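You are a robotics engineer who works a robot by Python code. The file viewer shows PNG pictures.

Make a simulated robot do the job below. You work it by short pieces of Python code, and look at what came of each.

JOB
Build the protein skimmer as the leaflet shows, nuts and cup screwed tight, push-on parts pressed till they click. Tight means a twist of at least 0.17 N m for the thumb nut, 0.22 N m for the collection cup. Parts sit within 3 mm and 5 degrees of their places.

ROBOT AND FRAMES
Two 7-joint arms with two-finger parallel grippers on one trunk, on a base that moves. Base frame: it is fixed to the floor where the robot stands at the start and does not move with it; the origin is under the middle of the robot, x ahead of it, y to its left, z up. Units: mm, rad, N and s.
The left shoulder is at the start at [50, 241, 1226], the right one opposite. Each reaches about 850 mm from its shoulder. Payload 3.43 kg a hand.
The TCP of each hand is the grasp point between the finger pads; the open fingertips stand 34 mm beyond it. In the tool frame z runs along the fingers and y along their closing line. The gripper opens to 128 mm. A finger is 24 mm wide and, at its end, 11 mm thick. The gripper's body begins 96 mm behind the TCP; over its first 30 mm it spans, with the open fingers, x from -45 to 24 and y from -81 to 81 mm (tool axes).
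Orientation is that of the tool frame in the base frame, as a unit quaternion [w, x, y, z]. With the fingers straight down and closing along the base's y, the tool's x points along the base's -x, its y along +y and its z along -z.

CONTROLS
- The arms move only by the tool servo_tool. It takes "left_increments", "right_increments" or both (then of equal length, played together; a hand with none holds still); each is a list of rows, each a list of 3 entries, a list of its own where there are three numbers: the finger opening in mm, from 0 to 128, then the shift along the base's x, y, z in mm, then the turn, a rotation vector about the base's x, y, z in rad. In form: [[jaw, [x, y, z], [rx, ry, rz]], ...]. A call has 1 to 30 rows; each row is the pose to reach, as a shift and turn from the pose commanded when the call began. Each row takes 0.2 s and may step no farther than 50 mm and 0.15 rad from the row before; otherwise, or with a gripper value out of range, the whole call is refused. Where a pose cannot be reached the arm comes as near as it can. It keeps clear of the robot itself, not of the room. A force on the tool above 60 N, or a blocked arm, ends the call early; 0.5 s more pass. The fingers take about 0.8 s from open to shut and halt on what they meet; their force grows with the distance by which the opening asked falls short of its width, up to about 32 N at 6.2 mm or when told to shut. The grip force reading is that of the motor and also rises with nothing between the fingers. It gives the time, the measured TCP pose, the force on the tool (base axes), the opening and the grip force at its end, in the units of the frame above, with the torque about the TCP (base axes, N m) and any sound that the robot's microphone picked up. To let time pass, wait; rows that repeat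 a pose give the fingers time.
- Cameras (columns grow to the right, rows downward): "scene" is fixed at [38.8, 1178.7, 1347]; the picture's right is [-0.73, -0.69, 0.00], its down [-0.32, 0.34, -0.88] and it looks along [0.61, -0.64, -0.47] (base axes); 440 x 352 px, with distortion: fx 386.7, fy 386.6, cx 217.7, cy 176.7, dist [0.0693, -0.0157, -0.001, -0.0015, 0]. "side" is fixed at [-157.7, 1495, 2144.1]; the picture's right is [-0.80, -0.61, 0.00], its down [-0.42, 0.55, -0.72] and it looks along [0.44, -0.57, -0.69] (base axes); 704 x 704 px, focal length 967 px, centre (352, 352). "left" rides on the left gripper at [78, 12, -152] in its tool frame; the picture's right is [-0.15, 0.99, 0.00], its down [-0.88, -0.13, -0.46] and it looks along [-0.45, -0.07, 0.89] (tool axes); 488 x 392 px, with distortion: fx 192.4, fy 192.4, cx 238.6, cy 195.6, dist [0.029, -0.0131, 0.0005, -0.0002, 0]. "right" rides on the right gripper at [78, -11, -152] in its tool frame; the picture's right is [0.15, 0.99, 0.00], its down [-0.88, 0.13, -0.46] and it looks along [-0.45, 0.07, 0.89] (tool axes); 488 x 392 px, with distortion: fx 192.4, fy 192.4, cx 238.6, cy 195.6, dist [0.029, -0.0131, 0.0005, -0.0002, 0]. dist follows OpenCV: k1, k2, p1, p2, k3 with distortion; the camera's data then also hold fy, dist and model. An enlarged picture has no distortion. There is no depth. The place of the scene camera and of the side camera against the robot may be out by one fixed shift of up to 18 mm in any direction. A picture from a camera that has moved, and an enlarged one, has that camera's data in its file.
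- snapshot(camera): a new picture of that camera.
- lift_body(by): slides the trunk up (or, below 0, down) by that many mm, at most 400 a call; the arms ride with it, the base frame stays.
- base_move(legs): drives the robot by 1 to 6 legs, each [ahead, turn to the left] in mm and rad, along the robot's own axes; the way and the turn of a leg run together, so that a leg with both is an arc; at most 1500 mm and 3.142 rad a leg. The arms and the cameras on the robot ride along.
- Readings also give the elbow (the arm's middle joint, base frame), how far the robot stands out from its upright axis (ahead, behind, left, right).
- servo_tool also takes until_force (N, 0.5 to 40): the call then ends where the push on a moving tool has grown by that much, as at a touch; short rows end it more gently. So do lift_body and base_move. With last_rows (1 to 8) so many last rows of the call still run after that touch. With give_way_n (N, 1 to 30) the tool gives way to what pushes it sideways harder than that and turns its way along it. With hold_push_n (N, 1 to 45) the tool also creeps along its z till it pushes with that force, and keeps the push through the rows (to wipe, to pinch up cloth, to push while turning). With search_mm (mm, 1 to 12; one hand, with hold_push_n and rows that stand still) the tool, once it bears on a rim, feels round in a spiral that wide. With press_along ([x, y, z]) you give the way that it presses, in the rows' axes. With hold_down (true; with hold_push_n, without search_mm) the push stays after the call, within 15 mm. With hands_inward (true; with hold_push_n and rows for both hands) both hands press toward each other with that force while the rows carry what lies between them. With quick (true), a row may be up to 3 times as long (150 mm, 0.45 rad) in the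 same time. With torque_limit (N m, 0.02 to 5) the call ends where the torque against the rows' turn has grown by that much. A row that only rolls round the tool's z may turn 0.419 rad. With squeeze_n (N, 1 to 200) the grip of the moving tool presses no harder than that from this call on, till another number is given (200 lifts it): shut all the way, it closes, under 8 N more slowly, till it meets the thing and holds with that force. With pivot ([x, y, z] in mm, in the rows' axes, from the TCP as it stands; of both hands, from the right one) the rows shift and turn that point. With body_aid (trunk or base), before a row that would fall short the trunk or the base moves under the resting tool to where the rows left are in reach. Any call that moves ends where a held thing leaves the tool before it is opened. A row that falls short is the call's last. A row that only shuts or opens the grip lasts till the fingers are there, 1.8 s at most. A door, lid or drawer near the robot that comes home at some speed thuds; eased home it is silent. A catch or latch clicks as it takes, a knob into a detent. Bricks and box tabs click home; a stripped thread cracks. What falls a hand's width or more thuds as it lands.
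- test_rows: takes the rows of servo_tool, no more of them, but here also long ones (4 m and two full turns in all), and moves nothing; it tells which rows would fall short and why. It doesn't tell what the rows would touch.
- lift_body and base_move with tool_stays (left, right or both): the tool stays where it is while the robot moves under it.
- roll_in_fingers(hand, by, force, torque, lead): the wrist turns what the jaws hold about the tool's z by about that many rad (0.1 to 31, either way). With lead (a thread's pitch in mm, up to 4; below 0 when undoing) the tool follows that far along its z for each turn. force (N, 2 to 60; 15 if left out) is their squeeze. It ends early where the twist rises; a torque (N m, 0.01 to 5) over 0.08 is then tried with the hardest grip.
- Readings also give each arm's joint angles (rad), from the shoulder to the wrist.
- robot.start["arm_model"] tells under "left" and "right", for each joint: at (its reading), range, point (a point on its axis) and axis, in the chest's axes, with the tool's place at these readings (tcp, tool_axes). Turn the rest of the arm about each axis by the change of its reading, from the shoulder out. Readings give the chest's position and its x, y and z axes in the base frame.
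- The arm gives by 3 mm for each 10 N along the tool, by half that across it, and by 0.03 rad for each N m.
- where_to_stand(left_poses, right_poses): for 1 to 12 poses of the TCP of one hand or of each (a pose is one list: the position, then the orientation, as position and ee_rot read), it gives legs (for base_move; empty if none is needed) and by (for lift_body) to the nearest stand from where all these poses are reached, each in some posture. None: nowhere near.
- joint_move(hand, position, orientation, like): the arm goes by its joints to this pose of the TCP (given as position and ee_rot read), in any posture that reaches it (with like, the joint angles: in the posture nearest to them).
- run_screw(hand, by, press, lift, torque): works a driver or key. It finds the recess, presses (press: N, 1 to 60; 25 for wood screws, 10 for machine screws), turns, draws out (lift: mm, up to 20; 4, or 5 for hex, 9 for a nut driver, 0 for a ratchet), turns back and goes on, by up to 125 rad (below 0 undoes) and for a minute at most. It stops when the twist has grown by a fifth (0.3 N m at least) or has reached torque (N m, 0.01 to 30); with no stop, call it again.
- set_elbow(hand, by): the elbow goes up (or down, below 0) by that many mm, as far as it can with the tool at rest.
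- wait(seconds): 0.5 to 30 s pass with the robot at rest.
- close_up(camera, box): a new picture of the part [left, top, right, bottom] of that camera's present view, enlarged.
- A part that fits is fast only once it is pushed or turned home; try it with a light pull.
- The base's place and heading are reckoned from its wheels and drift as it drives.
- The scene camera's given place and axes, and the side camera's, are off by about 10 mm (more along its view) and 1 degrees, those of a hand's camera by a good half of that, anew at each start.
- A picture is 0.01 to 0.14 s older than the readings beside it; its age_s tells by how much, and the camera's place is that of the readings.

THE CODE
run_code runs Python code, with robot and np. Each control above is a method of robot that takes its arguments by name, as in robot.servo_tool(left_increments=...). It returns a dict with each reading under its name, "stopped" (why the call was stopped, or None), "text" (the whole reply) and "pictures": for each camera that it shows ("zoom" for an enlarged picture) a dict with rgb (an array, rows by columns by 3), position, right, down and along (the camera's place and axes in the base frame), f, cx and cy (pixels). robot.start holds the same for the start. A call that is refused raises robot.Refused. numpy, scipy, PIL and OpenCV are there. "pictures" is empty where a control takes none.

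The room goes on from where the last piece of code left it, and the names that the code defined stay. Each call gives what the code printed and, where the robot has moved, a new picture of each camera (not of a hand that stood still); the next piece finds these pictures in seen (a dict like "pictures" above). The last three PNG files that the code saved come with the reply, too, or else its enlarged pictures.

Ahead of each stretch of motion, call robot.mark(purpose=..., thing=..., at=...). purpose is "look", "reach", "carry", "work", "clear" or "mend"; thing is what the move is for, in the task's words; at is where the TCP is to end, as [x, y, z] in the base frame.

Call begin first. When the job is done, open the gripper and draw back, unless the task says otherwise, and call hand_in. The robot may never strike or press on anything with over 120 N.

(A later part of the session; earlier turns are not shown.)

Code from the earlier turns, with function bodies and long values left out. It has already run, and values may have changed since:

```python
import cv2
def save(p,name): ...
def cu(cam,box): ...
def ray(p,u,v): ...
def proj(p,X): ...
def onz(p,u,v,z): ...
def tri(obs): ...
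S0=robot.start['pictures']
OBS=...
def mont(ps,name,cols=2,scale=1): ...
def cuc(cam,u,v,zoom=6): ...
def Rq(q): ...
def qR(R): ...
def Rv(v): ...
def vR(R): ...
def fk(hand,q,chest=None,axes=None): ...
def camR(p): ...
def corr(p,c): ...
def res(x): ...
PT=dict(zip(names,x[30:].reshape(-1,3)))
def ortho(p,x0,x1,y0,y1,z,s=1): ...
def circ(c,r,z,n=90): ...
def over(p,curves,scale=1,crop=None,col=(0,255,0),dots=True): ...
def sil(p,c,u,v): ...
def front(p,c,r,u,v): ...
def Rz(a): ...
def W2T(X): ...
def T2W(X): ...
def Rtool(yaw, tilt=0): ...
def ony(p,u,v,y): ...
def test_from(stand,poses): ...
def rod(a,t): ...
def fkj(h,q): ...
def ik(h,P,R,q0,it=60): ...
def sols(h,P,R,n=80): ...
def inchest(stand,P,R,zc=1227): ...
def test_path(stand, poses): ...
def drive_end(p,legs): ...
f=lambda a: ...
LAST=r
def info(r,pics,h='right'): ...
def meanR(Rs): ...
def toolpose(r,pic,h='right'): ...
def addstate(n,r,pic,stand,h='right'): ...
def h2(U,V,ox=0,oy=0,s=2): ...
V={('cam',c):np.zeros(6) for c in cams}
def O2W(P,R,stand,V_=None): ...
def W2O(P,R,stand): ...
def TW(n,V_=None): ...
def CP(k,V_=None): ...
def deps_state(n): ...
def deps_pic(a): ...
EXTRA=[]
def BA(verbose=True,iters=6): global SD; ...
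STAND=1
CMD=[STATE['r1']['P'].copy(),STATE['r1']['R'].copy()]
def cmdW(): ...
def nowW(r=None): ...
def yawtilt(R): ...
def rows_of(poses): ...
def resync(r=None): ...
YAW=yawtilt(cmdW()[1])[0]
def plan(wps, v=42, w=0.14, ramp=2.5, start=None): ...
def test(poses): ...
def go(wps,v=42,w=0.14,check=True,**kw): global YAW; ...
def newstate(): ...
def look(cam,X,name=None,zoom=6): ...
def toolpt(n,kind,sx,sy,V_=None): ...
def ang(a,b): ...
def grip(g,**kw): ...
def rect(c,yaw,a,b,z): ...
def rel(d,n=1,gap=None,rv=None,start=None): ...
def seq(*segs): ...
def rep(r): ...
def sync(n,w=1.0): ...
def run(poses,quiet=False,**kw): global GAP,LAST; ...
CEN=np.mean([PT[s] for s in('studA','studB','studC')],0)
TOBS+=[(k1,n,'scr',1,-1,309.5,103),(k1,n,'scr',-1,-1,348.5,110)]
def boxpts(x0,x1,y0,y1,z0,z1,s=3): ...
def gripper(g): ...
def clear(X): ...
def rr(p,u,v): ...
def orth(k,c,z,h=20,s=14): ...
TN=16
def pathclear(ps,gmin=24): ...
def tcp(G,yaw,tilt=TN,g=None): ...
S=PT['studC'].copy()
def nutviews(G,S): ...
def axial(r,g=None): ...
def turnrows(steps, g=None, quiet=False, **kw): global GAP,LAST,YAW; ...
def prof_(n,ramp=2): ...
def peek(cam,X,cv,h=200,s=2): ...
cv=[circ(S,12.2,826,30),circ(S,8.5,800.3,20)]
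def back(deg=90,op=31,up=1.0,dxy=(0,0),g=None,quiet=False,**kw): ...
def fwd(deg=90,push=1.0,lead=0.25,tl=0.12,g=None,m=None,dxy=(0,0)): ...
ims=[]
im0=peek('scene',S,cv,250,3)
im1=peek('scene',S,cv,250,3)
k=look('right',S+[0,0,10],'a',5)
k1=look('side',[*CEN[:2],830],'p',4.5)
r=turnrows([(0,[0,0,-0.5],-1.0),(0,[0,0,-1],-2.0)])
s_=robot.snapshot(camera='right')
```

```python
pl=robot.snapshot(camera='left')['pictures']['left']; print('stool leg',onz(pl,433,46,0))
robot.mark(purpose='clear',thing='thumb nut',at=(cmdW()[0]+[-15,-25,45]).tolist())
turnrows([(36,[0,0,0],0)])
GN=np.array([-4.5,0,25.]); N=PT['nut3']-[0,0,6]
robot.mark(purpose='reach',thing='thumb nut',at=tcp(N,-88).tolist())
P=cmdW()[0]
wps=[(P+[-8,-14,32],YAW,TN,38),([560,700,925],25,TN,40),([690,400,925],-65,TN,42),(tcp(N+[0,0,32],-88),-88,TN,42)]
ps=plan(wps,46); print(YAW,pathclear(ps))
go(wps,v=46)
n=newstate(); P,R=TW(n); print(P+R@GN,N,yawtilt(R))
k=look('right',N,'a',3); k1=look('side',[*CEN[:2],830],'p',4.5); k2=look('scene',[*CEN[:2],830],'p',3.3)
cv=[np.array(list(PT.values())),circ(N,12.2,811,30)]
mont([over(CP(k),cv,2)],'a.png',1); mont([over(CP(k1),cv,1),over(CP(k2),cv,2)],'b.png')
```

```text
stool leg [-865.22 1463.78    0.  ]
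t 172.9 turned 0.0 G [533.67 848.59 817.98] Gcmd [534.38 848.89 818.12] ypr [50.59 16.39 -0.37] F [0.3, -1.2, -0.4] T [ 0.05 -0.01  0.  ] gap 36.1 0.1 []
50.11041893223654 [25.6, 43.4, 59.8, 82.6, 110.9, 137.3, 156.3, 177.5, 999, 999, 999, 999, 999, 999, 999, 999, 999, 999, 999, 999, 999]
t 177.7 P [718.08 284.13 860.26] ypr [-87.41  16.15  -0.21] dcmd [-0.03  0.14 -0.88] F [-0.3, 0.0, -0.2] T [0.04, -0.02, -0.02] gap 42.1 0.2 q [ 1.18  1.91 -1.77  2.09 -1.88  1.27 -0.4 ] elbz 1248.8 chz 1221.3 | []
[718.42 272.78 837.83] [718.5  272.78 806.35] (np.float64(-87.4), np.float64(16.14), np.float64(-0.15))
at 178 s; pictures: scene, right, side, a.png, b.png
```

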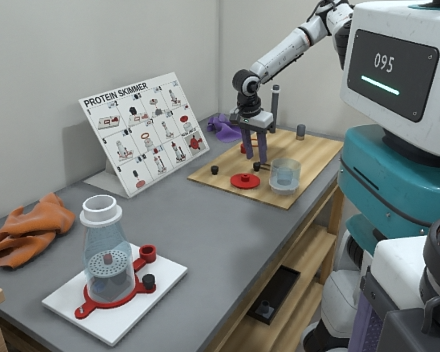

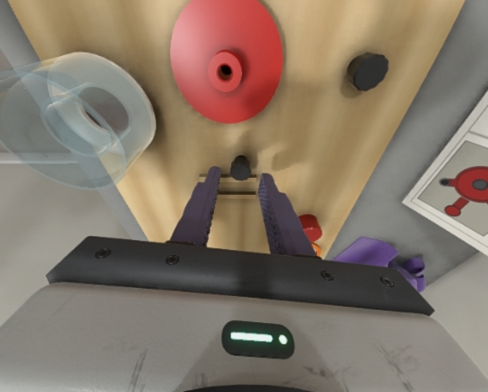

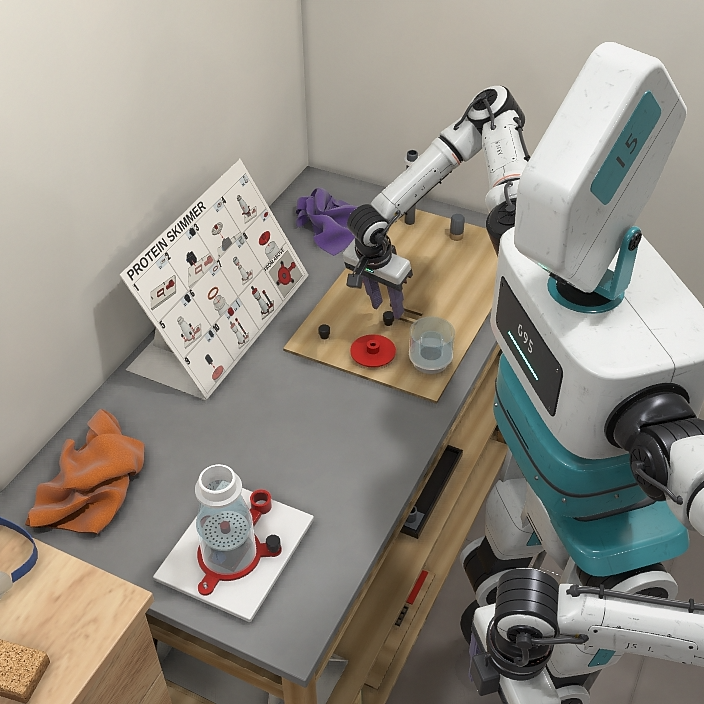

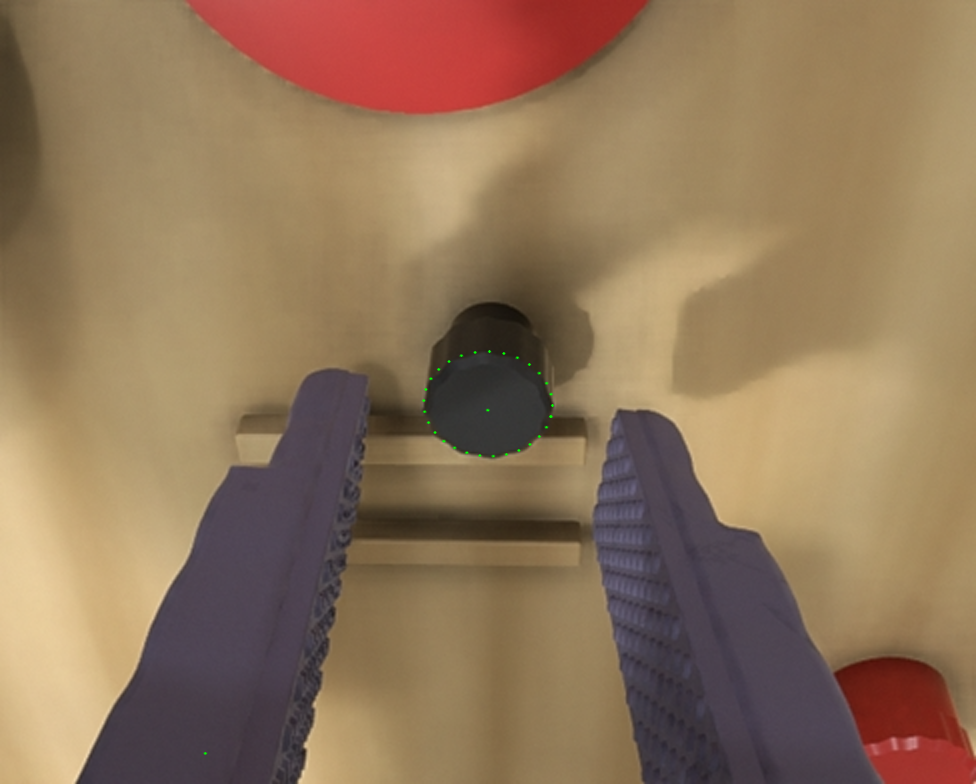

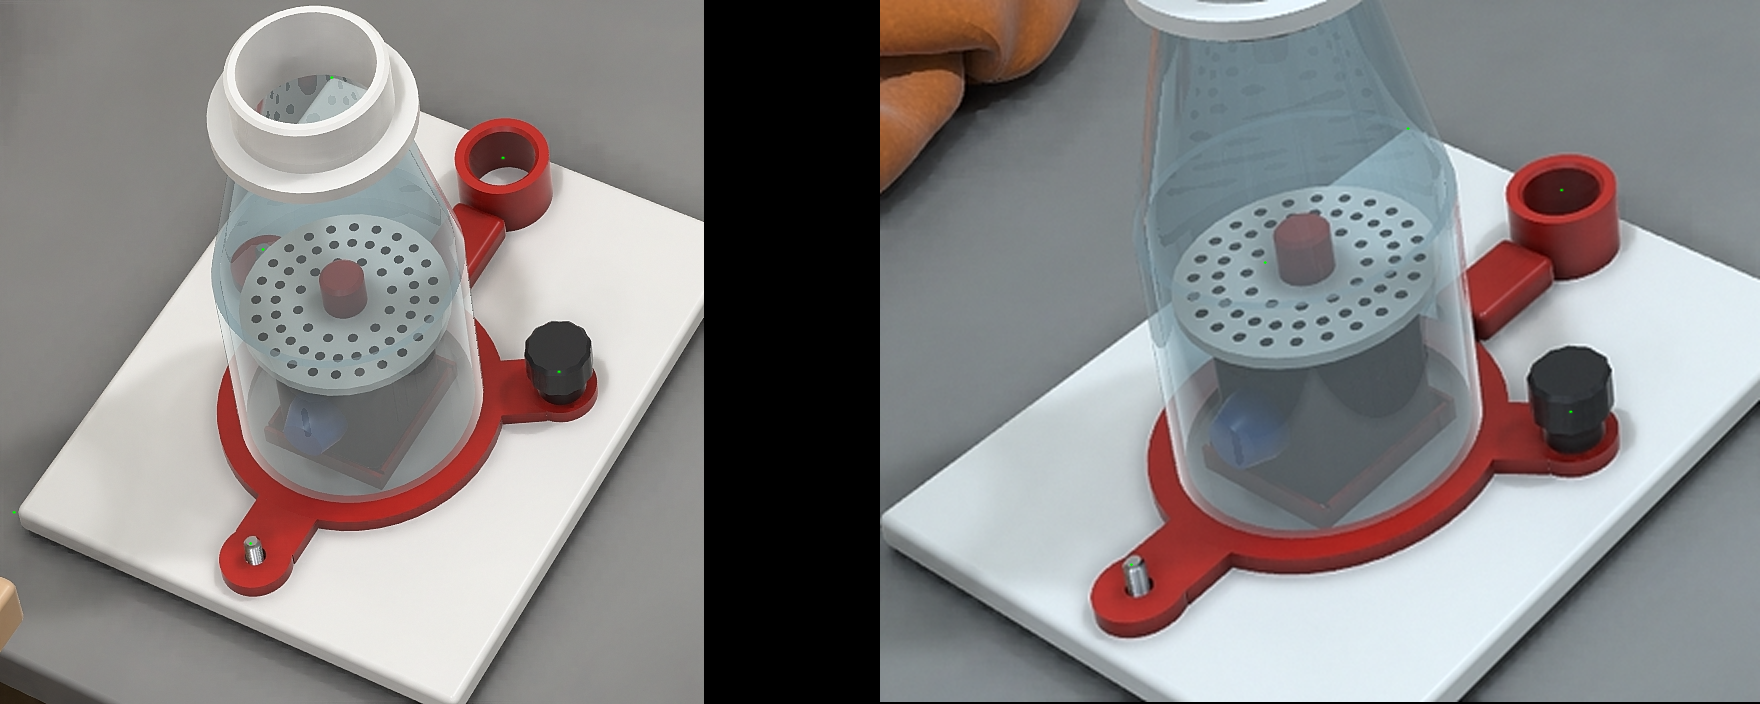

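```python
KPL=(k1,k2); kcup=look('right',PT['cup']-[0,0,30],'cup',2.2)
CMD[1]=W2O(*TW(n),STAND)[1]; sync(n,0.7)
go([(tcp(N,-87.6),-87.6,TN,34)],v=16,check=False)
grip(0)
n=newstate(); P,R=TW(n); print(P+R@GN,N,yawtilt(R),R.T@(N-P))
k=look('right',N,'a',5)
cv=[circ(N,12.2,811,30),circ(N,8.5,788.4,20)]
mont([over(CP(k),cv,2),over(CP(kcup),[circ(PT['cup'],43.6,869),circ(PT['cup'],43.6,810)],2)],'a.png',2)
# test the far studs from a stand turned further left
def test_turned(dh,poses):
    c=np.r_[LAST['robot x, y, heading'][:2],0]; c=O2W(c,np.eye(3),STAND)[0]; Rb=Rz(-np.radians(dh))
    return robot.test_rows(right_increments=rows_of([(0,cmdW()[0]+[0,0,70],cmdW()[1])]+[(0,Rb@(np.array(P)-c)+c,Rb@R) for P,R in poses]))['text']
SB=PT['studB']; SA=PT['studA']
def gp(G,y): return (tcp(G,y),Rtool(y,TN))
for dh in (30,36):
    print(dh,test_turned(dh,[gp([740,780,880],-120),gp(SB+[30,0,50],-150)]+[gp(SB+[0,0,10],y) for y in(-153,-183,-213,-243,-213,-183,-153)]+[gp([740,780,880],-140),gp([780,550,880],-100),gp(PT['nut1']-[0,0,6],-84),gp([780,550,880],-84),gp([740,900,880],-100),gp([640,1010,870],-100)]+[gp(SA+[0,0,10],y) for y in(-78,-33,-63,-93,-123,-78)]))
```

```text
t 178.9 P [716.01 284.43 829.26] ypr [-87.76  15.79   0.08] dcmd [-2.02  0.44  0.12] F [-0.1, 0.0, 0.0] T [0.03, 0.01, -0.03] gap 35.0 0.0 q [ 1.14  1.85 -1.84  2.04 -1.93  1.17 -0.34] elbz 1245.5 chz 1221.3 | []
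t 179.6 P [715.98 284.52 829.15] ypr [-87.73  15.78   0.07] dcmd [-2.05  0.53  0.01] F [-1.1, 0.1, -0.3] T [0.0, -0.04, -0.03] gap 23.3 32.0 q [ 1.14  1.85 -1.84  2.04 -1.93  1.17 -0.34] elbz 1245.5 chz 1221.3 | []
[716.19 272.93 806.49] [718.5  272.78 806.35] (np.float64(-87.73), np.float64(15.82), np.float64(0.12)) [-4.69  2.31 25.21]
30 right hand would fall short: row 16, 17 (row 16: the arm is stretched; short by 85.0 mm and 0.0 rad; another posture of the arm reaches the last pose; with body_aid the robot looks for a place from which the rows are in reach)
36 right hand would fall short: row 16 (row 16: the arm is stretched; short by 26.0 mm and 0.0 rad; another posture of the arm reaches the last pose; with body_aid the robot looks for a place from which the rows are in reach)
at 180 s; pictures: scene, right, side, a.png
```

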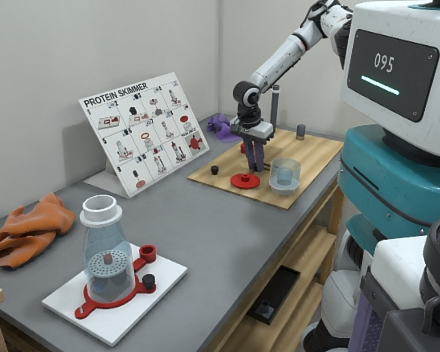

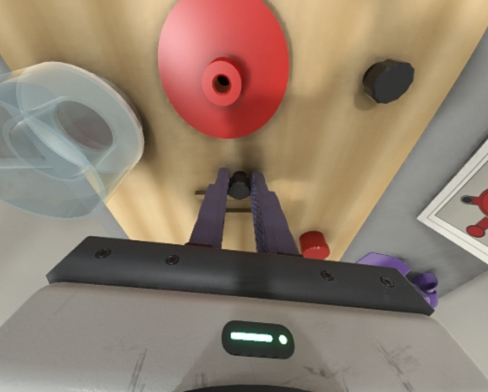

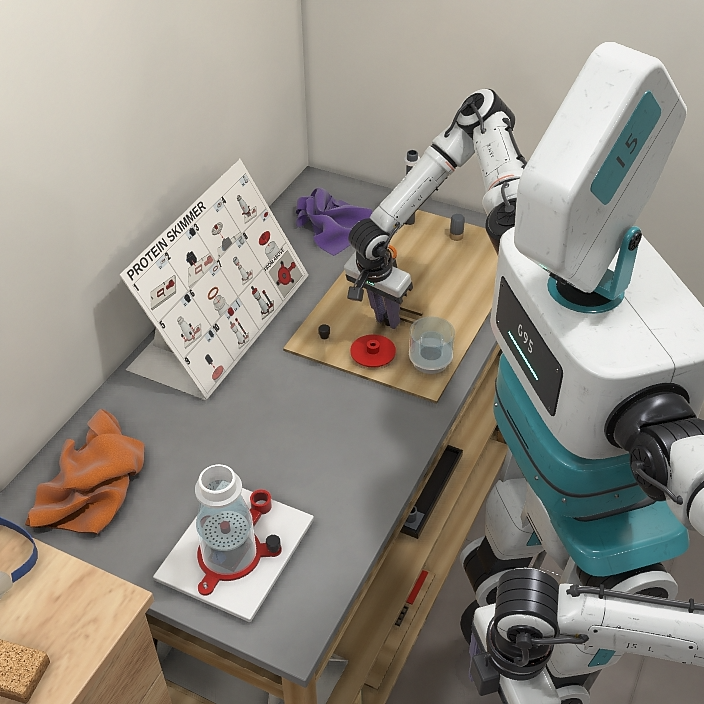

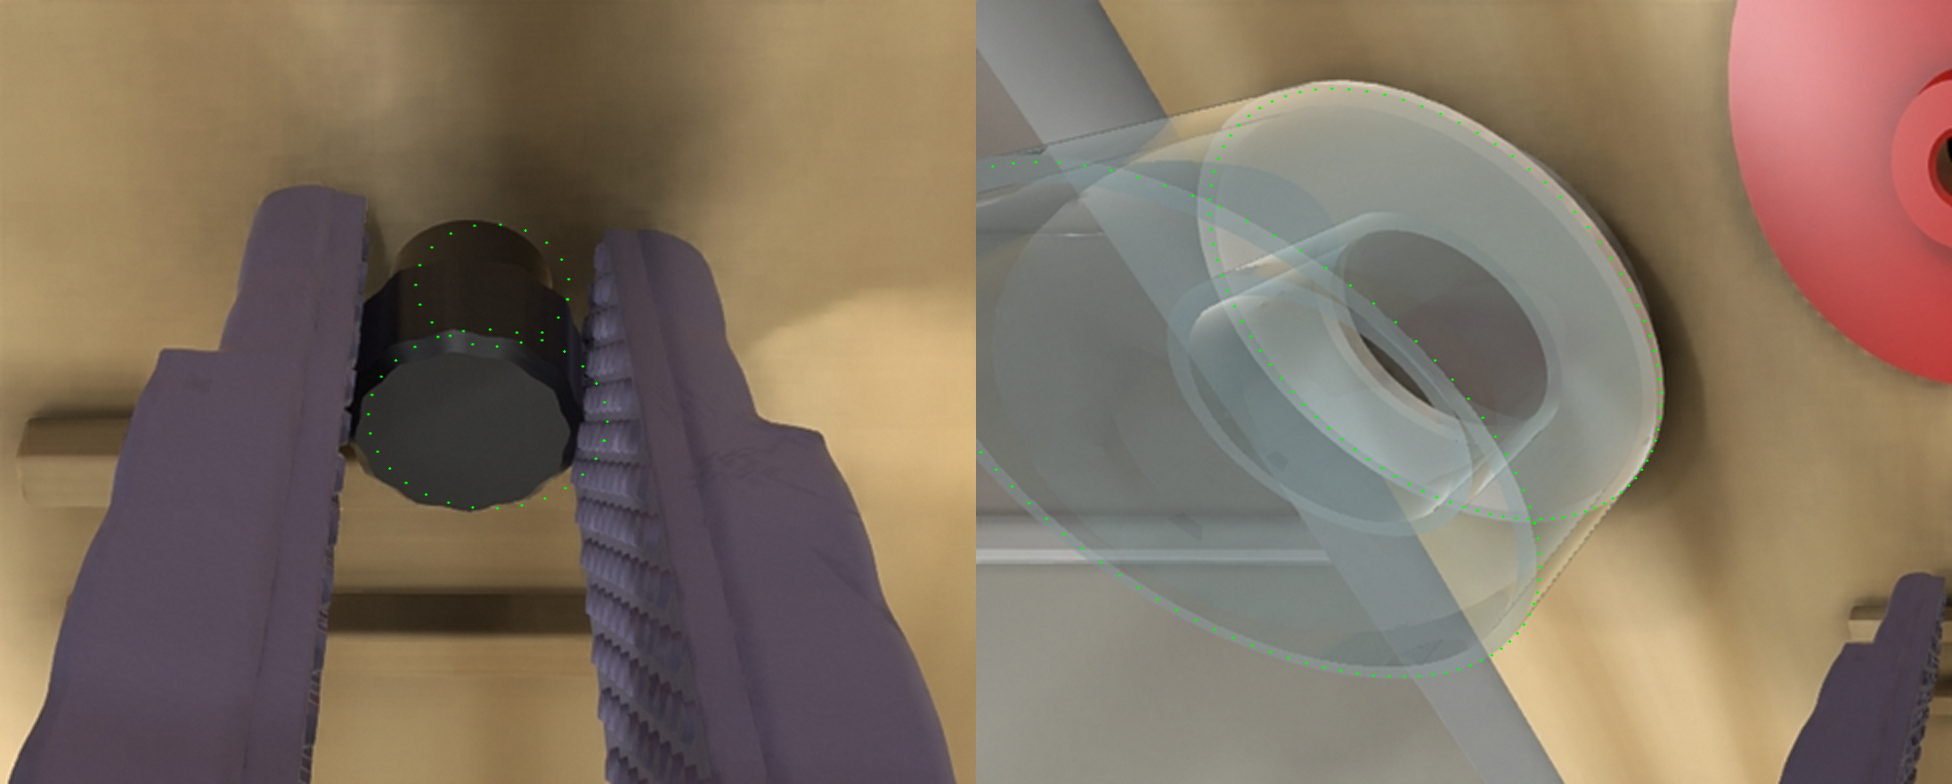

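```python
GN=np.array([-4.6,0.1,25.2])
t_=test_turned(41,[gp([740,780,880],-120),gp(SB+[30,0,50],-150)]+[gp(SB+[0,0,10],y) for y in(-153,-183,-213,-243,-213,-183,-153)]+[gp([740,780,880],-140),gp([780,550,880],-100),gp(PT['nut1']-[0,0,6],-84),gp([780,550,880],-84),gp([730,860,880],-150),gp([665,975,870],-128)]+[gp(SA+[0,0,10],y) for y in(-78,-33,-63,-93,-123,-78)]); print(t_)
assert 'every' in t_
robot.mark(purpose='carry',thing='thumb nut',at=tcp(SB+[0,0,12],-153).tolist())
go([(tcp(N+[0,5,65],-88),-88,TN,0)],v=40,check=False)
def basemove(legs):
    global LAST,STAND,YAW
    a=LAST; r=robot.base_move(legs=legs); LAST=r
    A0=np.array(a['chest axes']).T; A1=np.array(r['chest axes']).T; D=Rz(vR(A1@A0.T)[2])
    CMD[0]=D@(CMD[0]-a['chest position'])+r['chest position']; CMD[1]=D@CMD[1]; YAW+=np.degrees(vR(D)[2])
    V[('stand',STAND+1)]=V[('stand',STAND)].copy(); STAND+=1; rep(r); print(r['robot x, y, heading']); return r
basemove([[0,float(np.radians(41))]])
n=newstate(); P,R=TW(n)
k=look('right',PT['sock'],'a',3); k1=look('side',P+[0,0,70],'a',5); k2=look('scene',P+[0,0,70],'a',3.3)
tp=np.array([toolpt(n,kk,a,b) for kk in('rs1','rs2') for a in(1,) for b in(-1,1)])
cv=[np.array(list(PT.values())),tp]
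mont([over(CP(n),cv,2),over(CP(k),cv,2)],'a.png',2); mont([over(CP(k1),cv,1),over(CP(k2),cv,2)],'b.png')
```

```text
every row is in reach
t 180.8 P [714.52 288.83 894.77] ypr [-88.17  15.59   0.22] dcmd [-3.49 -0.31  0.47] F [-0.3, -1.4, 0.3] T [0.0, 0.02, 0.01] gap 23.3 32.2 q [ 1.22  1.97 -1.69  2.15 -1.83  1.37 -0.41] elbz 1253.7 chz 1221.4 | []
t 183.2 P [705.15 670.69 894.33] ypr [-48.68  15.6    0.22] dcmd [-1.94 -2.91  0.03] F [0.4, -0.8, 0.7] T [-0.05, 0.02, -0.01] gap 23.3 32.0 q [ 1.22  1.97 -1.69  2.15 -1.83  1.36 -0.41] elbz 1251.3 chz 1221.4 | []
[178.5, 472.0, 1.625]
at 183 s; pictures: scene, right, left, side, a.png, b.png
```

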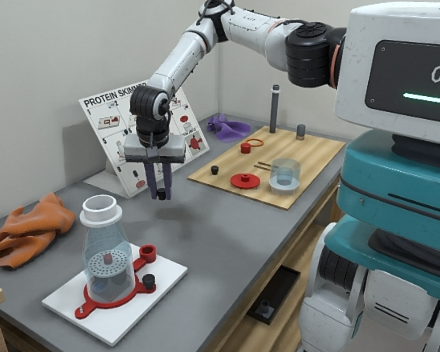

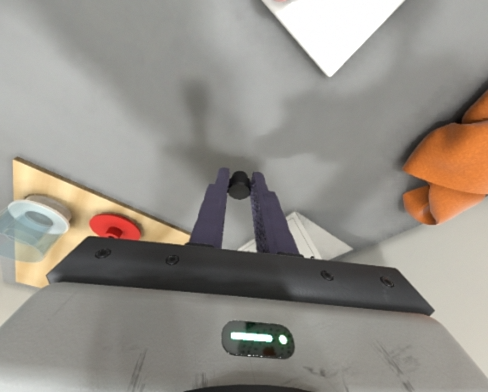

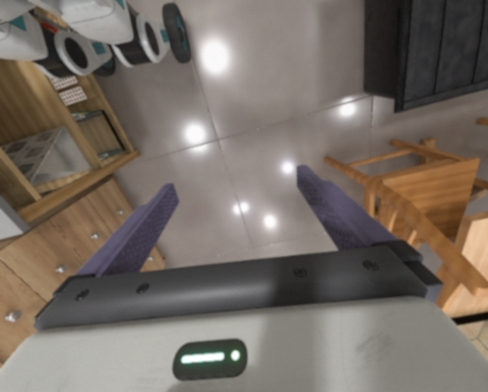

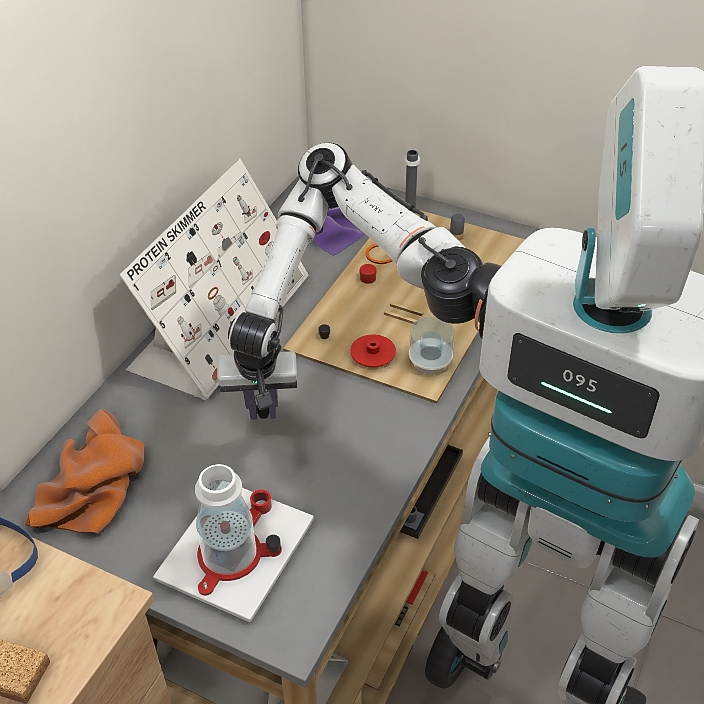

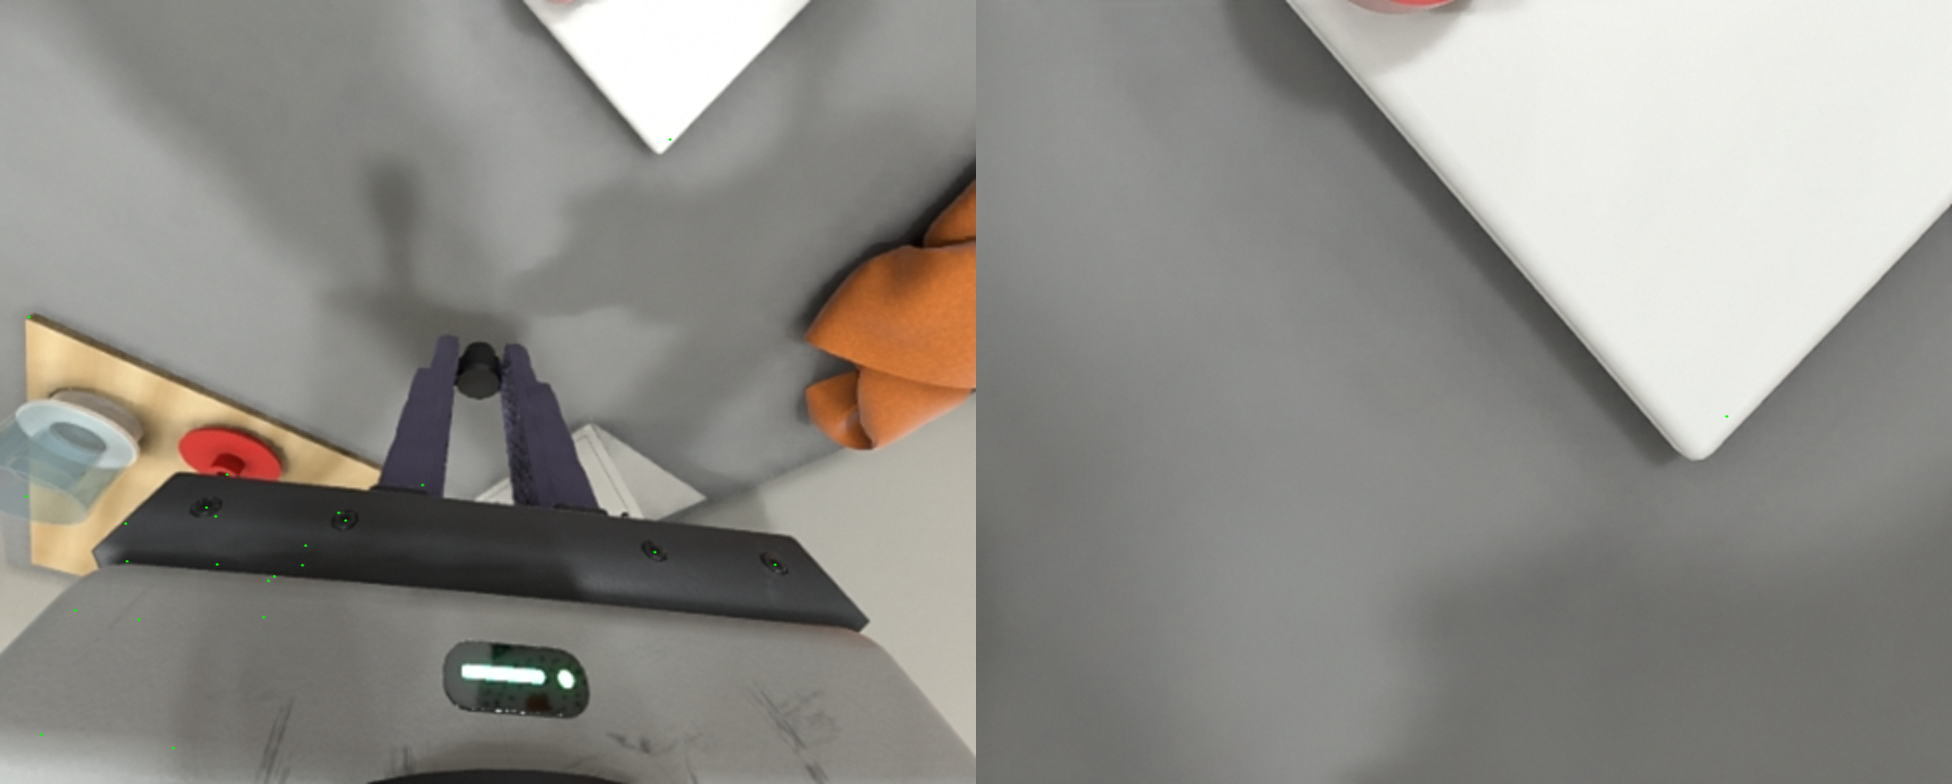

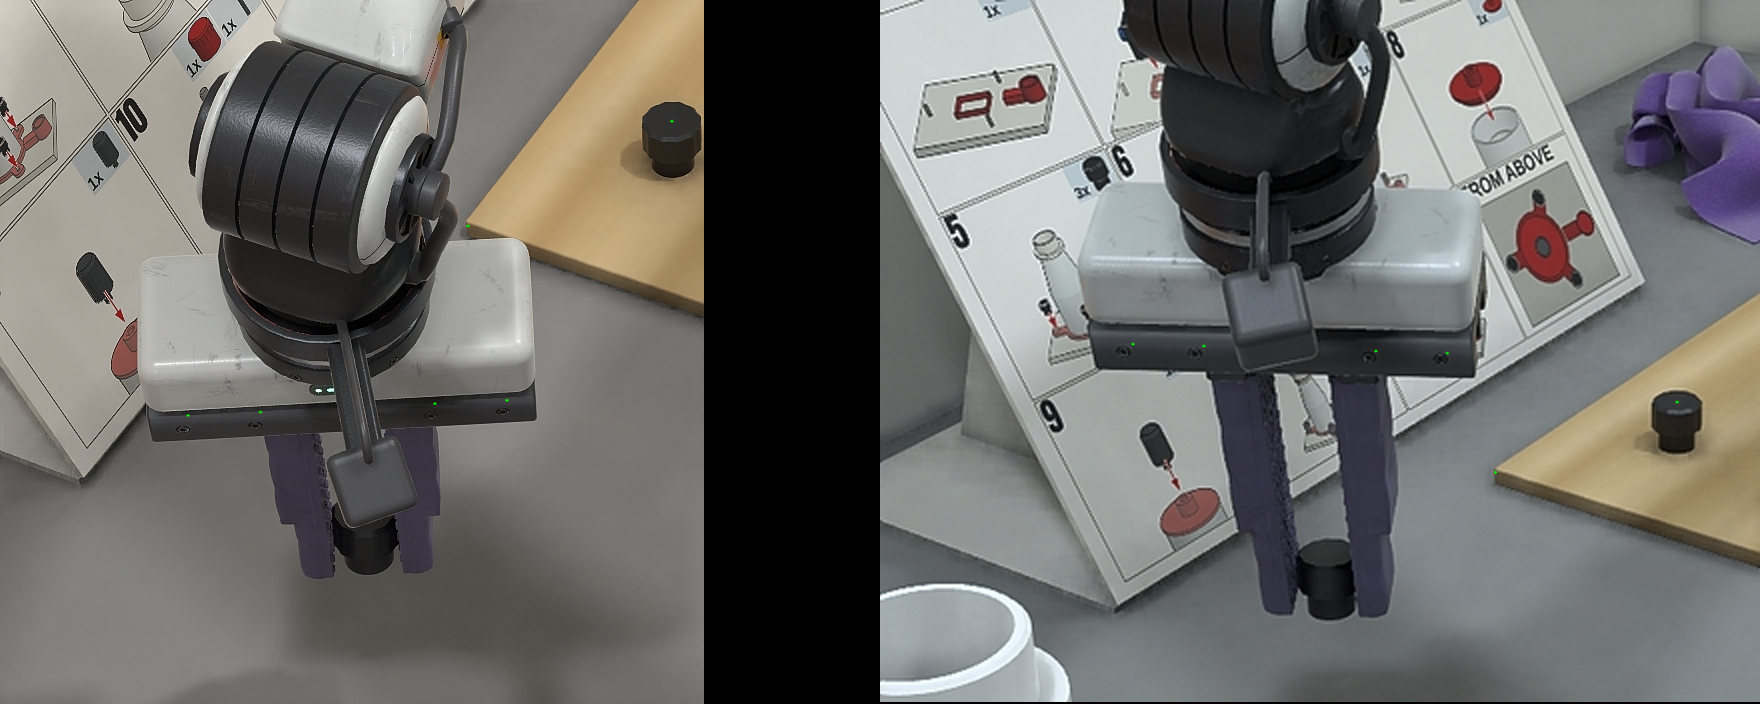

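```python
def addrs(k,n,pts,f=lambda u,v:(u,v)):
    for (kind,sy),q in zip((('rs2',1),('rs1',1),('rs1',-1),('rs2',-1)),pts):
        if q: TOBS.append((k,n,kind,1,sy,*f(*q)))
addrs(k1,n,[(183,429),(255,425.5),(431,415),(503,411)])
addrs(k2,n,[(1123,351),(1194.5,353),(1368.5,357),(1440.5,358.5)],lambda u,v:h2(u,v,880))
kt=look('right',PT['trayFL'],'t',3); mont([over(CP(kt),cv,2)],'a.png',1)
def standlink(i): EXTRA.append((('link',i),[('stand',i-1),('stand',i)],lambda W:(W[('stand',i)]-W[('stand',i-1)])/[3,3,0.015],0))
standlink(2)
BA(('stand','cam',n),4)
def plate_pose(feats=('sock','plFL','plFR','plBL')):
    A=[];B=[]
    for f in feats:
        X=PT[f]; 
        for cam,ref in(('side','side_base'),('scene','scene_base')):
            u,v=proj(CP(dict(S0[cam],cam=cam)),X); p=cuc(cam,u,v,4)
            def g(p,h):
                im=ortho(CP(p),X[0]-h,X[0]+h,X[1]-h,X[1]+h,X[2],8).astype(np.float32); im=cv2.GaussianBlur(im,(0,0),3)
                im=(im[...,0]-im[...,1])/(im.sum(2)+20) if f=='sock' else np.log(im.sum(2)+20)
                return np.dstack([cv2.Sobel(im,cv2.CV_32F,1,0),cv2.Sobel(im,cv2.CV_32F,0,1)])
            h=20 if f=='sock' else 9
            m=cv2.matchTemplate(g(p,h+15),g(ref,h),cv2.TM_CCOEFF_NORMED); i,j=np.unravel_index(m.argmax(),m.shape); d=np.array([-(i/8-15),-(j/8-15)])
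            print(f,cam,d,round(float(m.max()),2),end='; ')
            if m.max()>0.7: A.append(X[:2]); B.append(X[:2]+d)
    A=np.array(A);B=np.array(B); a=A-A.mean(0); b=B-B.mean(0); th=np.arctan2((a[:,0]*b[:,1]-a[:,1]*b[:,0]).sum(),(a*b).sum())
    T=lambda X: Rz(th)@(np.array(X)-np.r_[A.mean(0),0])+np.r_[B.mean(0),0]
    global PL,CEN
    PL={k:T(PT[k]) for k in('studA','studB','studC','sock','plFL','plFR','plBL','plBR')}; CEN=np.mean([PL[s] for s in('studA','studB','studC')],0)
    print('\nrot',np.degrees(th),'CEN',CEN,{k:PL[k] for k in('studA','studB','studC','sock')})
plate_pose()
```

```text
cost 69.6 bad []
('cam', 'side') [ 9.89  1.49  7.22  6.14 -5.72  8.64] +- [1.71 1.38 1.99 0.75 0.8  1.17]
('cam', 'scene') [ -1.2    2.79   5.36 -12.73   1.57   1.14] +- [1.36 1.17 1.16 0.74 1.   1.26]
('cam', 'left') [ 3.71  3.74 -1.28 -0.53  0.16  0.18] +- [0.44 0.31 0.8  1.16 1.77 1.16]
('cam', 'right') [ 1.04 -1.75 -4.36 -3.84 -4.92  7.59] +- [0.33 0.15 0.69 0.76 0.98 1.  ]
('stand', 1) [-3.37 -4.06  8.92] +- [0.58 0.81 1.3 ]
('stand', 2) [-3.5  -3.99 19.66] +- [1.34 2.26 4.55]
('st', 'r25') [-0.    0.    0.06 -0.03  0.06  0.07] +- [0.49 0.5  0.45 1.2  1.19 1.19]
sock side [ 0.38 -0.88] 0.98; sock scene [ 0.12 -0.75] 0.83; plFL side [-0.38 -1.38] 0.98; plFL scene [-0.5  -1.38] 0.96; plFR side [ 0.5  -1.25] 0.98; plFR scene [ 0.25 -1.12] 0.95; plBL side [-0.62 -0.62] 0.6; plBL scene [-0.88 -0.5 ] 0.55; 
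rot 0.2261869229657836 CEN [588.06 897.27 809.43] {'studA': array([572.24, 969.63, 809.45]), 'studB': array([658.47, 874.5 , 809.4 ]), 'studC': array([533.47, 847.67, 809.43]), 'sock': array([609.88, 792.22, 819.17])}
at 183 s; pictures: a.png
```

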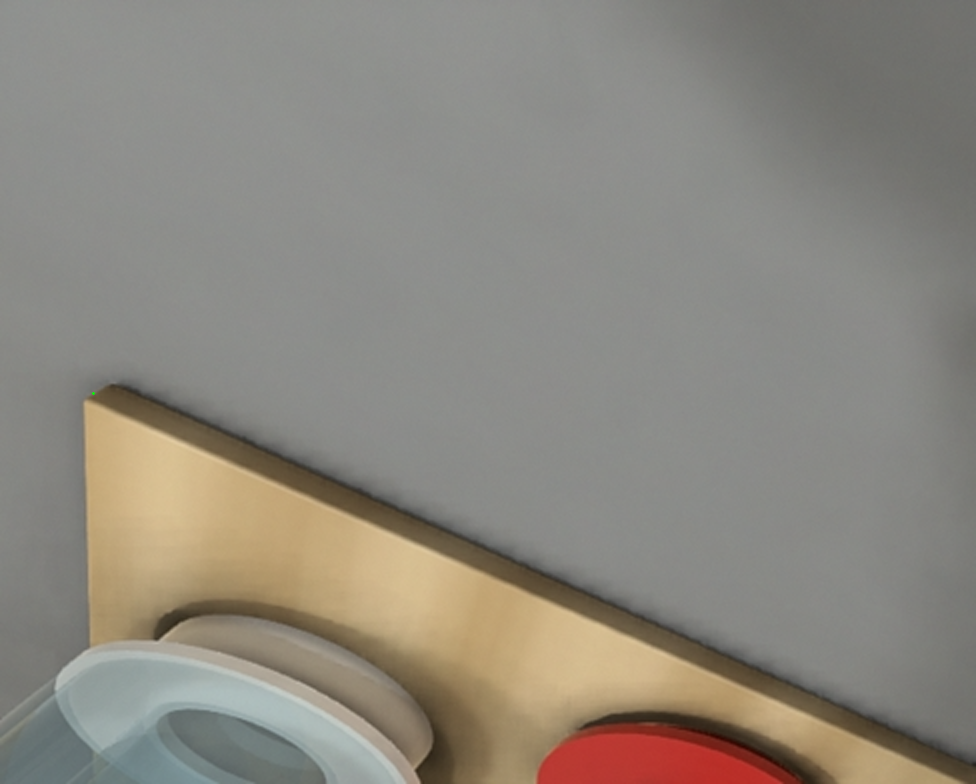

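```python
OBS['trayFL']+=[(kt,*h2(84,400))]; BA(('stand',),3)
sync(n,0.6)
S=PL['studB'].copy(); Y0=ang(S,CEN)-360; print(Y0,YAW)
Gh=S+[0,0,18+16]
wps=[(tcp(Gh+[45,-25,22],Y0+65),Y0+65,TN,0),(tcp(Gh+[1,0,0],Y0+45),Y0+45,TN,0)]
ps=plan(wps,45); print(len(ps),pathclear(ps))
go(wps,v=45)
n=newstate(); P,R=TW(n); G=P+R@GN; print(G,S,yawtilt(R))
k,k1,k2=nutviews(G,S)
kw=look('right',PL['sock'],'w',2.2); mont([over(CP(kw),[np.array(list(PL.values())),circ(PL['sock'],18,819.2,30)],2)],'b.png',1)
```

```text
cost 69.7 bad []
('stand', 1) [-3.36 -4.04  8.91] +- [0.58 0.81 1.3 ]
('stand', 2) [-3.38 -4.12 19.97] +- [1.03 1.72 3.39]
-197.91894330550744 -48.44807738489576
15 [79.6, 63.6, 46.0, 36.2, 44.3, 52.8, 39.1, 35.2, 37.5, 36.3, 37.9, 44.0, 35.3, 16.7, 7.6]
t 186.7 P [669.47 878.67 867.98] ypr [-153.01   15.7     0.27] dcmd [-0.08 -1.1   1.63] F [-0.4, 0.0, 1.5] T [0.02, -0.02, 0.03] gap 23.3 32.0 q [ 1.19  1.4  -1.53  1.33 -1.31  1.36  1.04] elbz 1197.7 chz 1221.4 | []
[659.1  873.08 845.4 ] [658.47 874.5  809.4 ] (np.float64(-152.97), np.float64(15.75), np.float64(0.28))
at 187 s; pictures: scene, right, side, a.png, b.png
```

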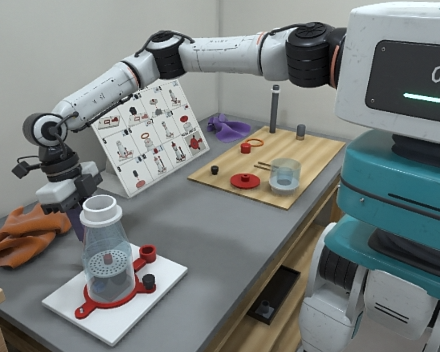

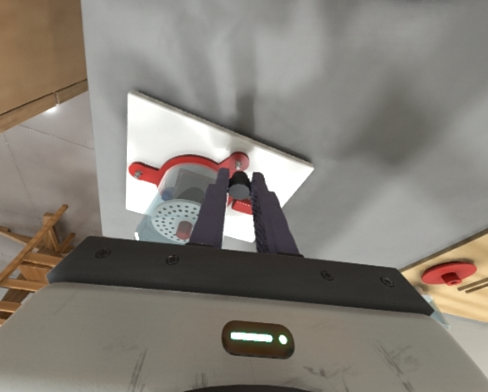

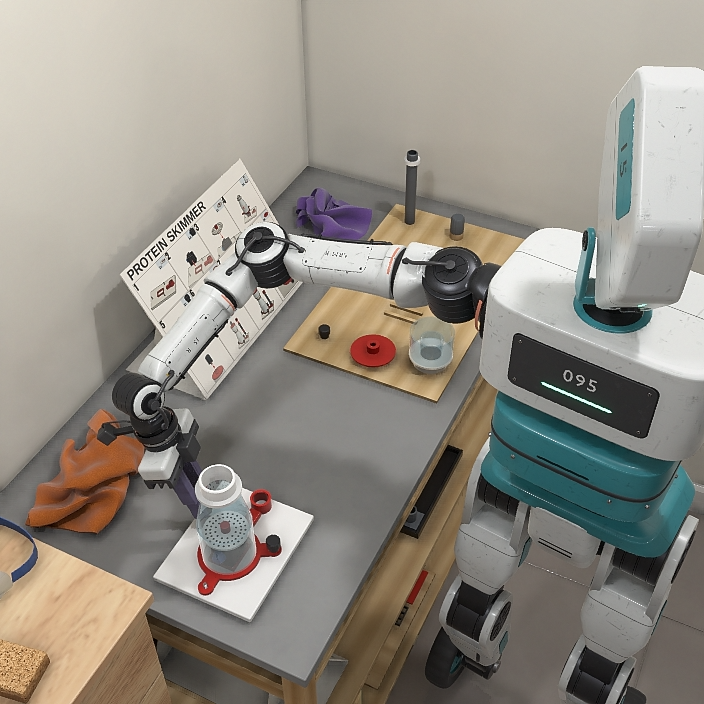

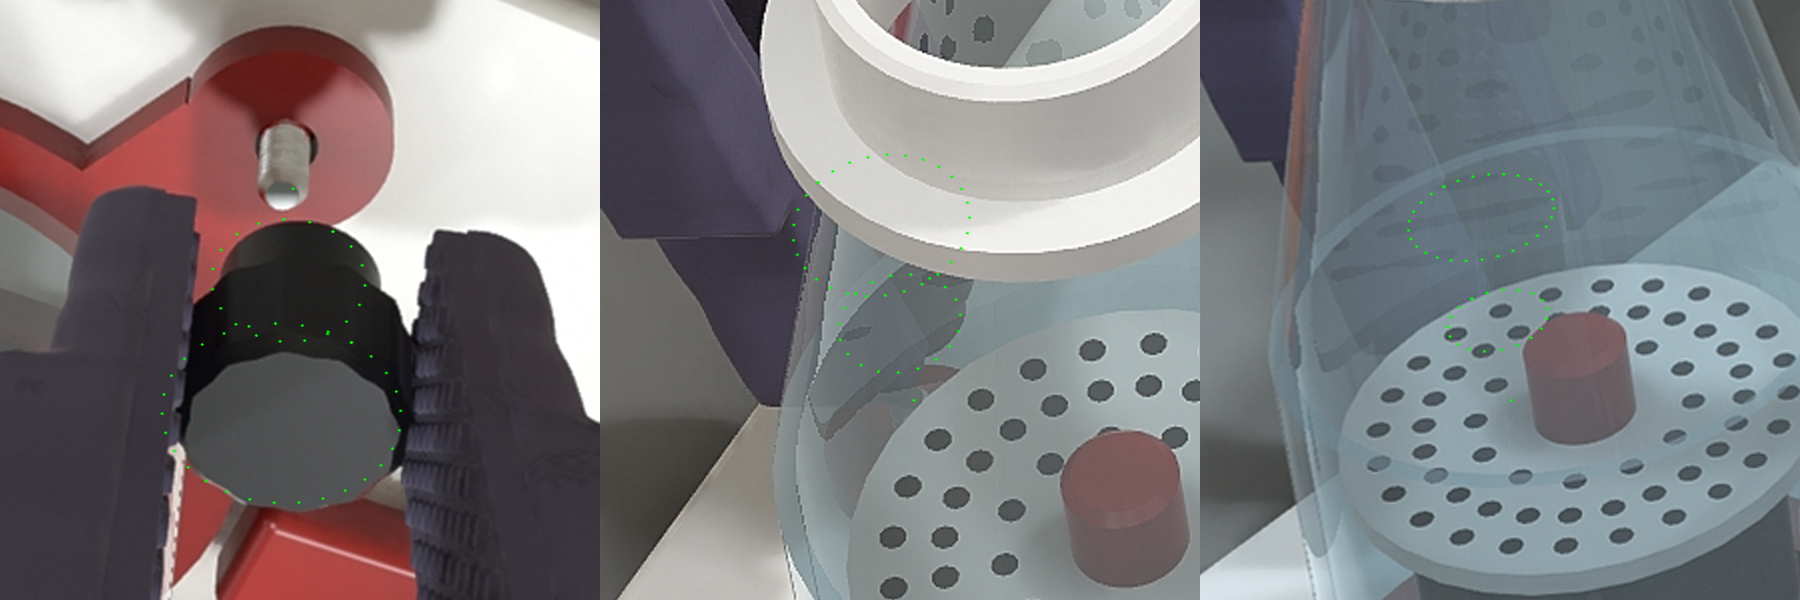

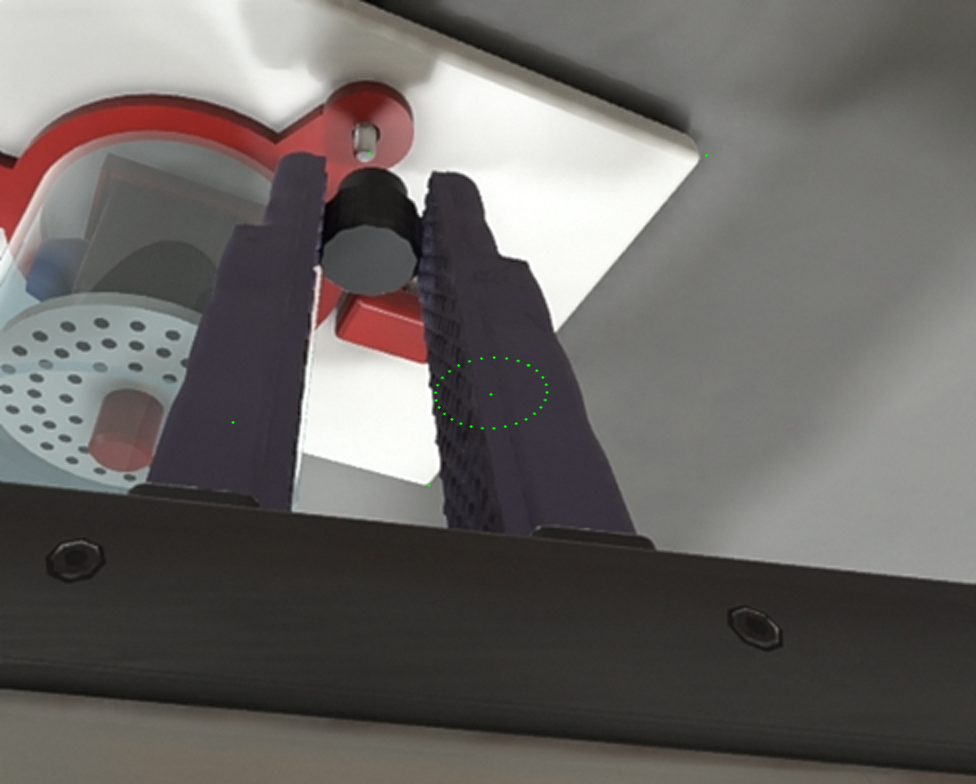

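```python
def addknown(k,X,du,dv,sg=2.0):
    uv=proj(CP(k),X)+[du,dv]; X=np.array(X,float)
    EXTRA.append((('known',k),deps_pic(k),lambda W:(proj(CP(k,W),X)-uv)/sg,1))
addknown(k,S,(281.5-293)/2,(194-188)/2,1.2)
ka=look('right',PL['studA'],'sA',5)
BA(('stand',n),3)
P,R=TW(n); G=P+R@GN; print(G,S,S-G,cmdW()[0]-P)
mont([over(CP(ka),[PL['studA']],2,(PL['studA'],200)),over(CP(k),[S],2,(S,200))],'a.png',2)
```

```text
cost 70.8 bad []
('stand', 1) [-3.12 -3.93  8.3 ] +- [0.53 0.72 1.16]
('stand', 2) [-3.08 -3.57 17.71] +- [0.98 1.36 2.58]
('st', 'r26') [ 0.15 -0.08 -0.06 -0.03 -0.06  0.01] +- [0.47 0.45 0.48 1.2  1.2  1.2 ]
[660.49 872.46 845.33] [658.47 874.5  809.4 ] [ -2.02   2.04 -35.94] [ 0.35  1.45 -1.99]
at 187 s; pictures: a.png
```

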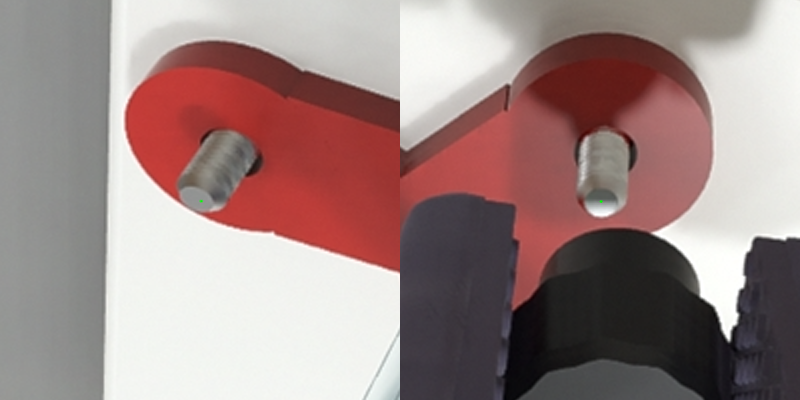

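```python
r=run(seq(([-1.8,1.5,-9],1),([0,0,-6],1),([0,0,-12],8)),until_force=4)
n=newstate(); P,R=TW(n); G=P+R@GN; print(G,G[2]-18,S,yawtilt(R),cmdW()[0]+cmdW()[1]@GN)
k,k1,k2=nutviews(G,S)
```

```text
t 188.6 P [667.59 880.47 850.44] ypr [-152.96   15.67    0.28] dcmd [-1.4  -0.23  0.01] F [1.0, -1.3, 0.5] T [-0.01, 0.0, -0.01] gap 23.3 32.0 q [ 1.26  1.37 -1.67  1.31 -1.27  1.31  1.03] elbz 1194.3 chz 1220.4 | ["stopped in row 6 (right hand): the force on the tool changed by as much as was asked; the commanded pose now lies on the row's line, as far along as the tool got"]
[657.56 874.9  827.39] 809.3936590359612 [658.47 874.5  809.4 ] (np.float64(-152.95), np.float64(15.7), np.float64(0.3)) [658.9  875.46 827.47]
at 189 s; pictures: scene, right, side, a.png
```

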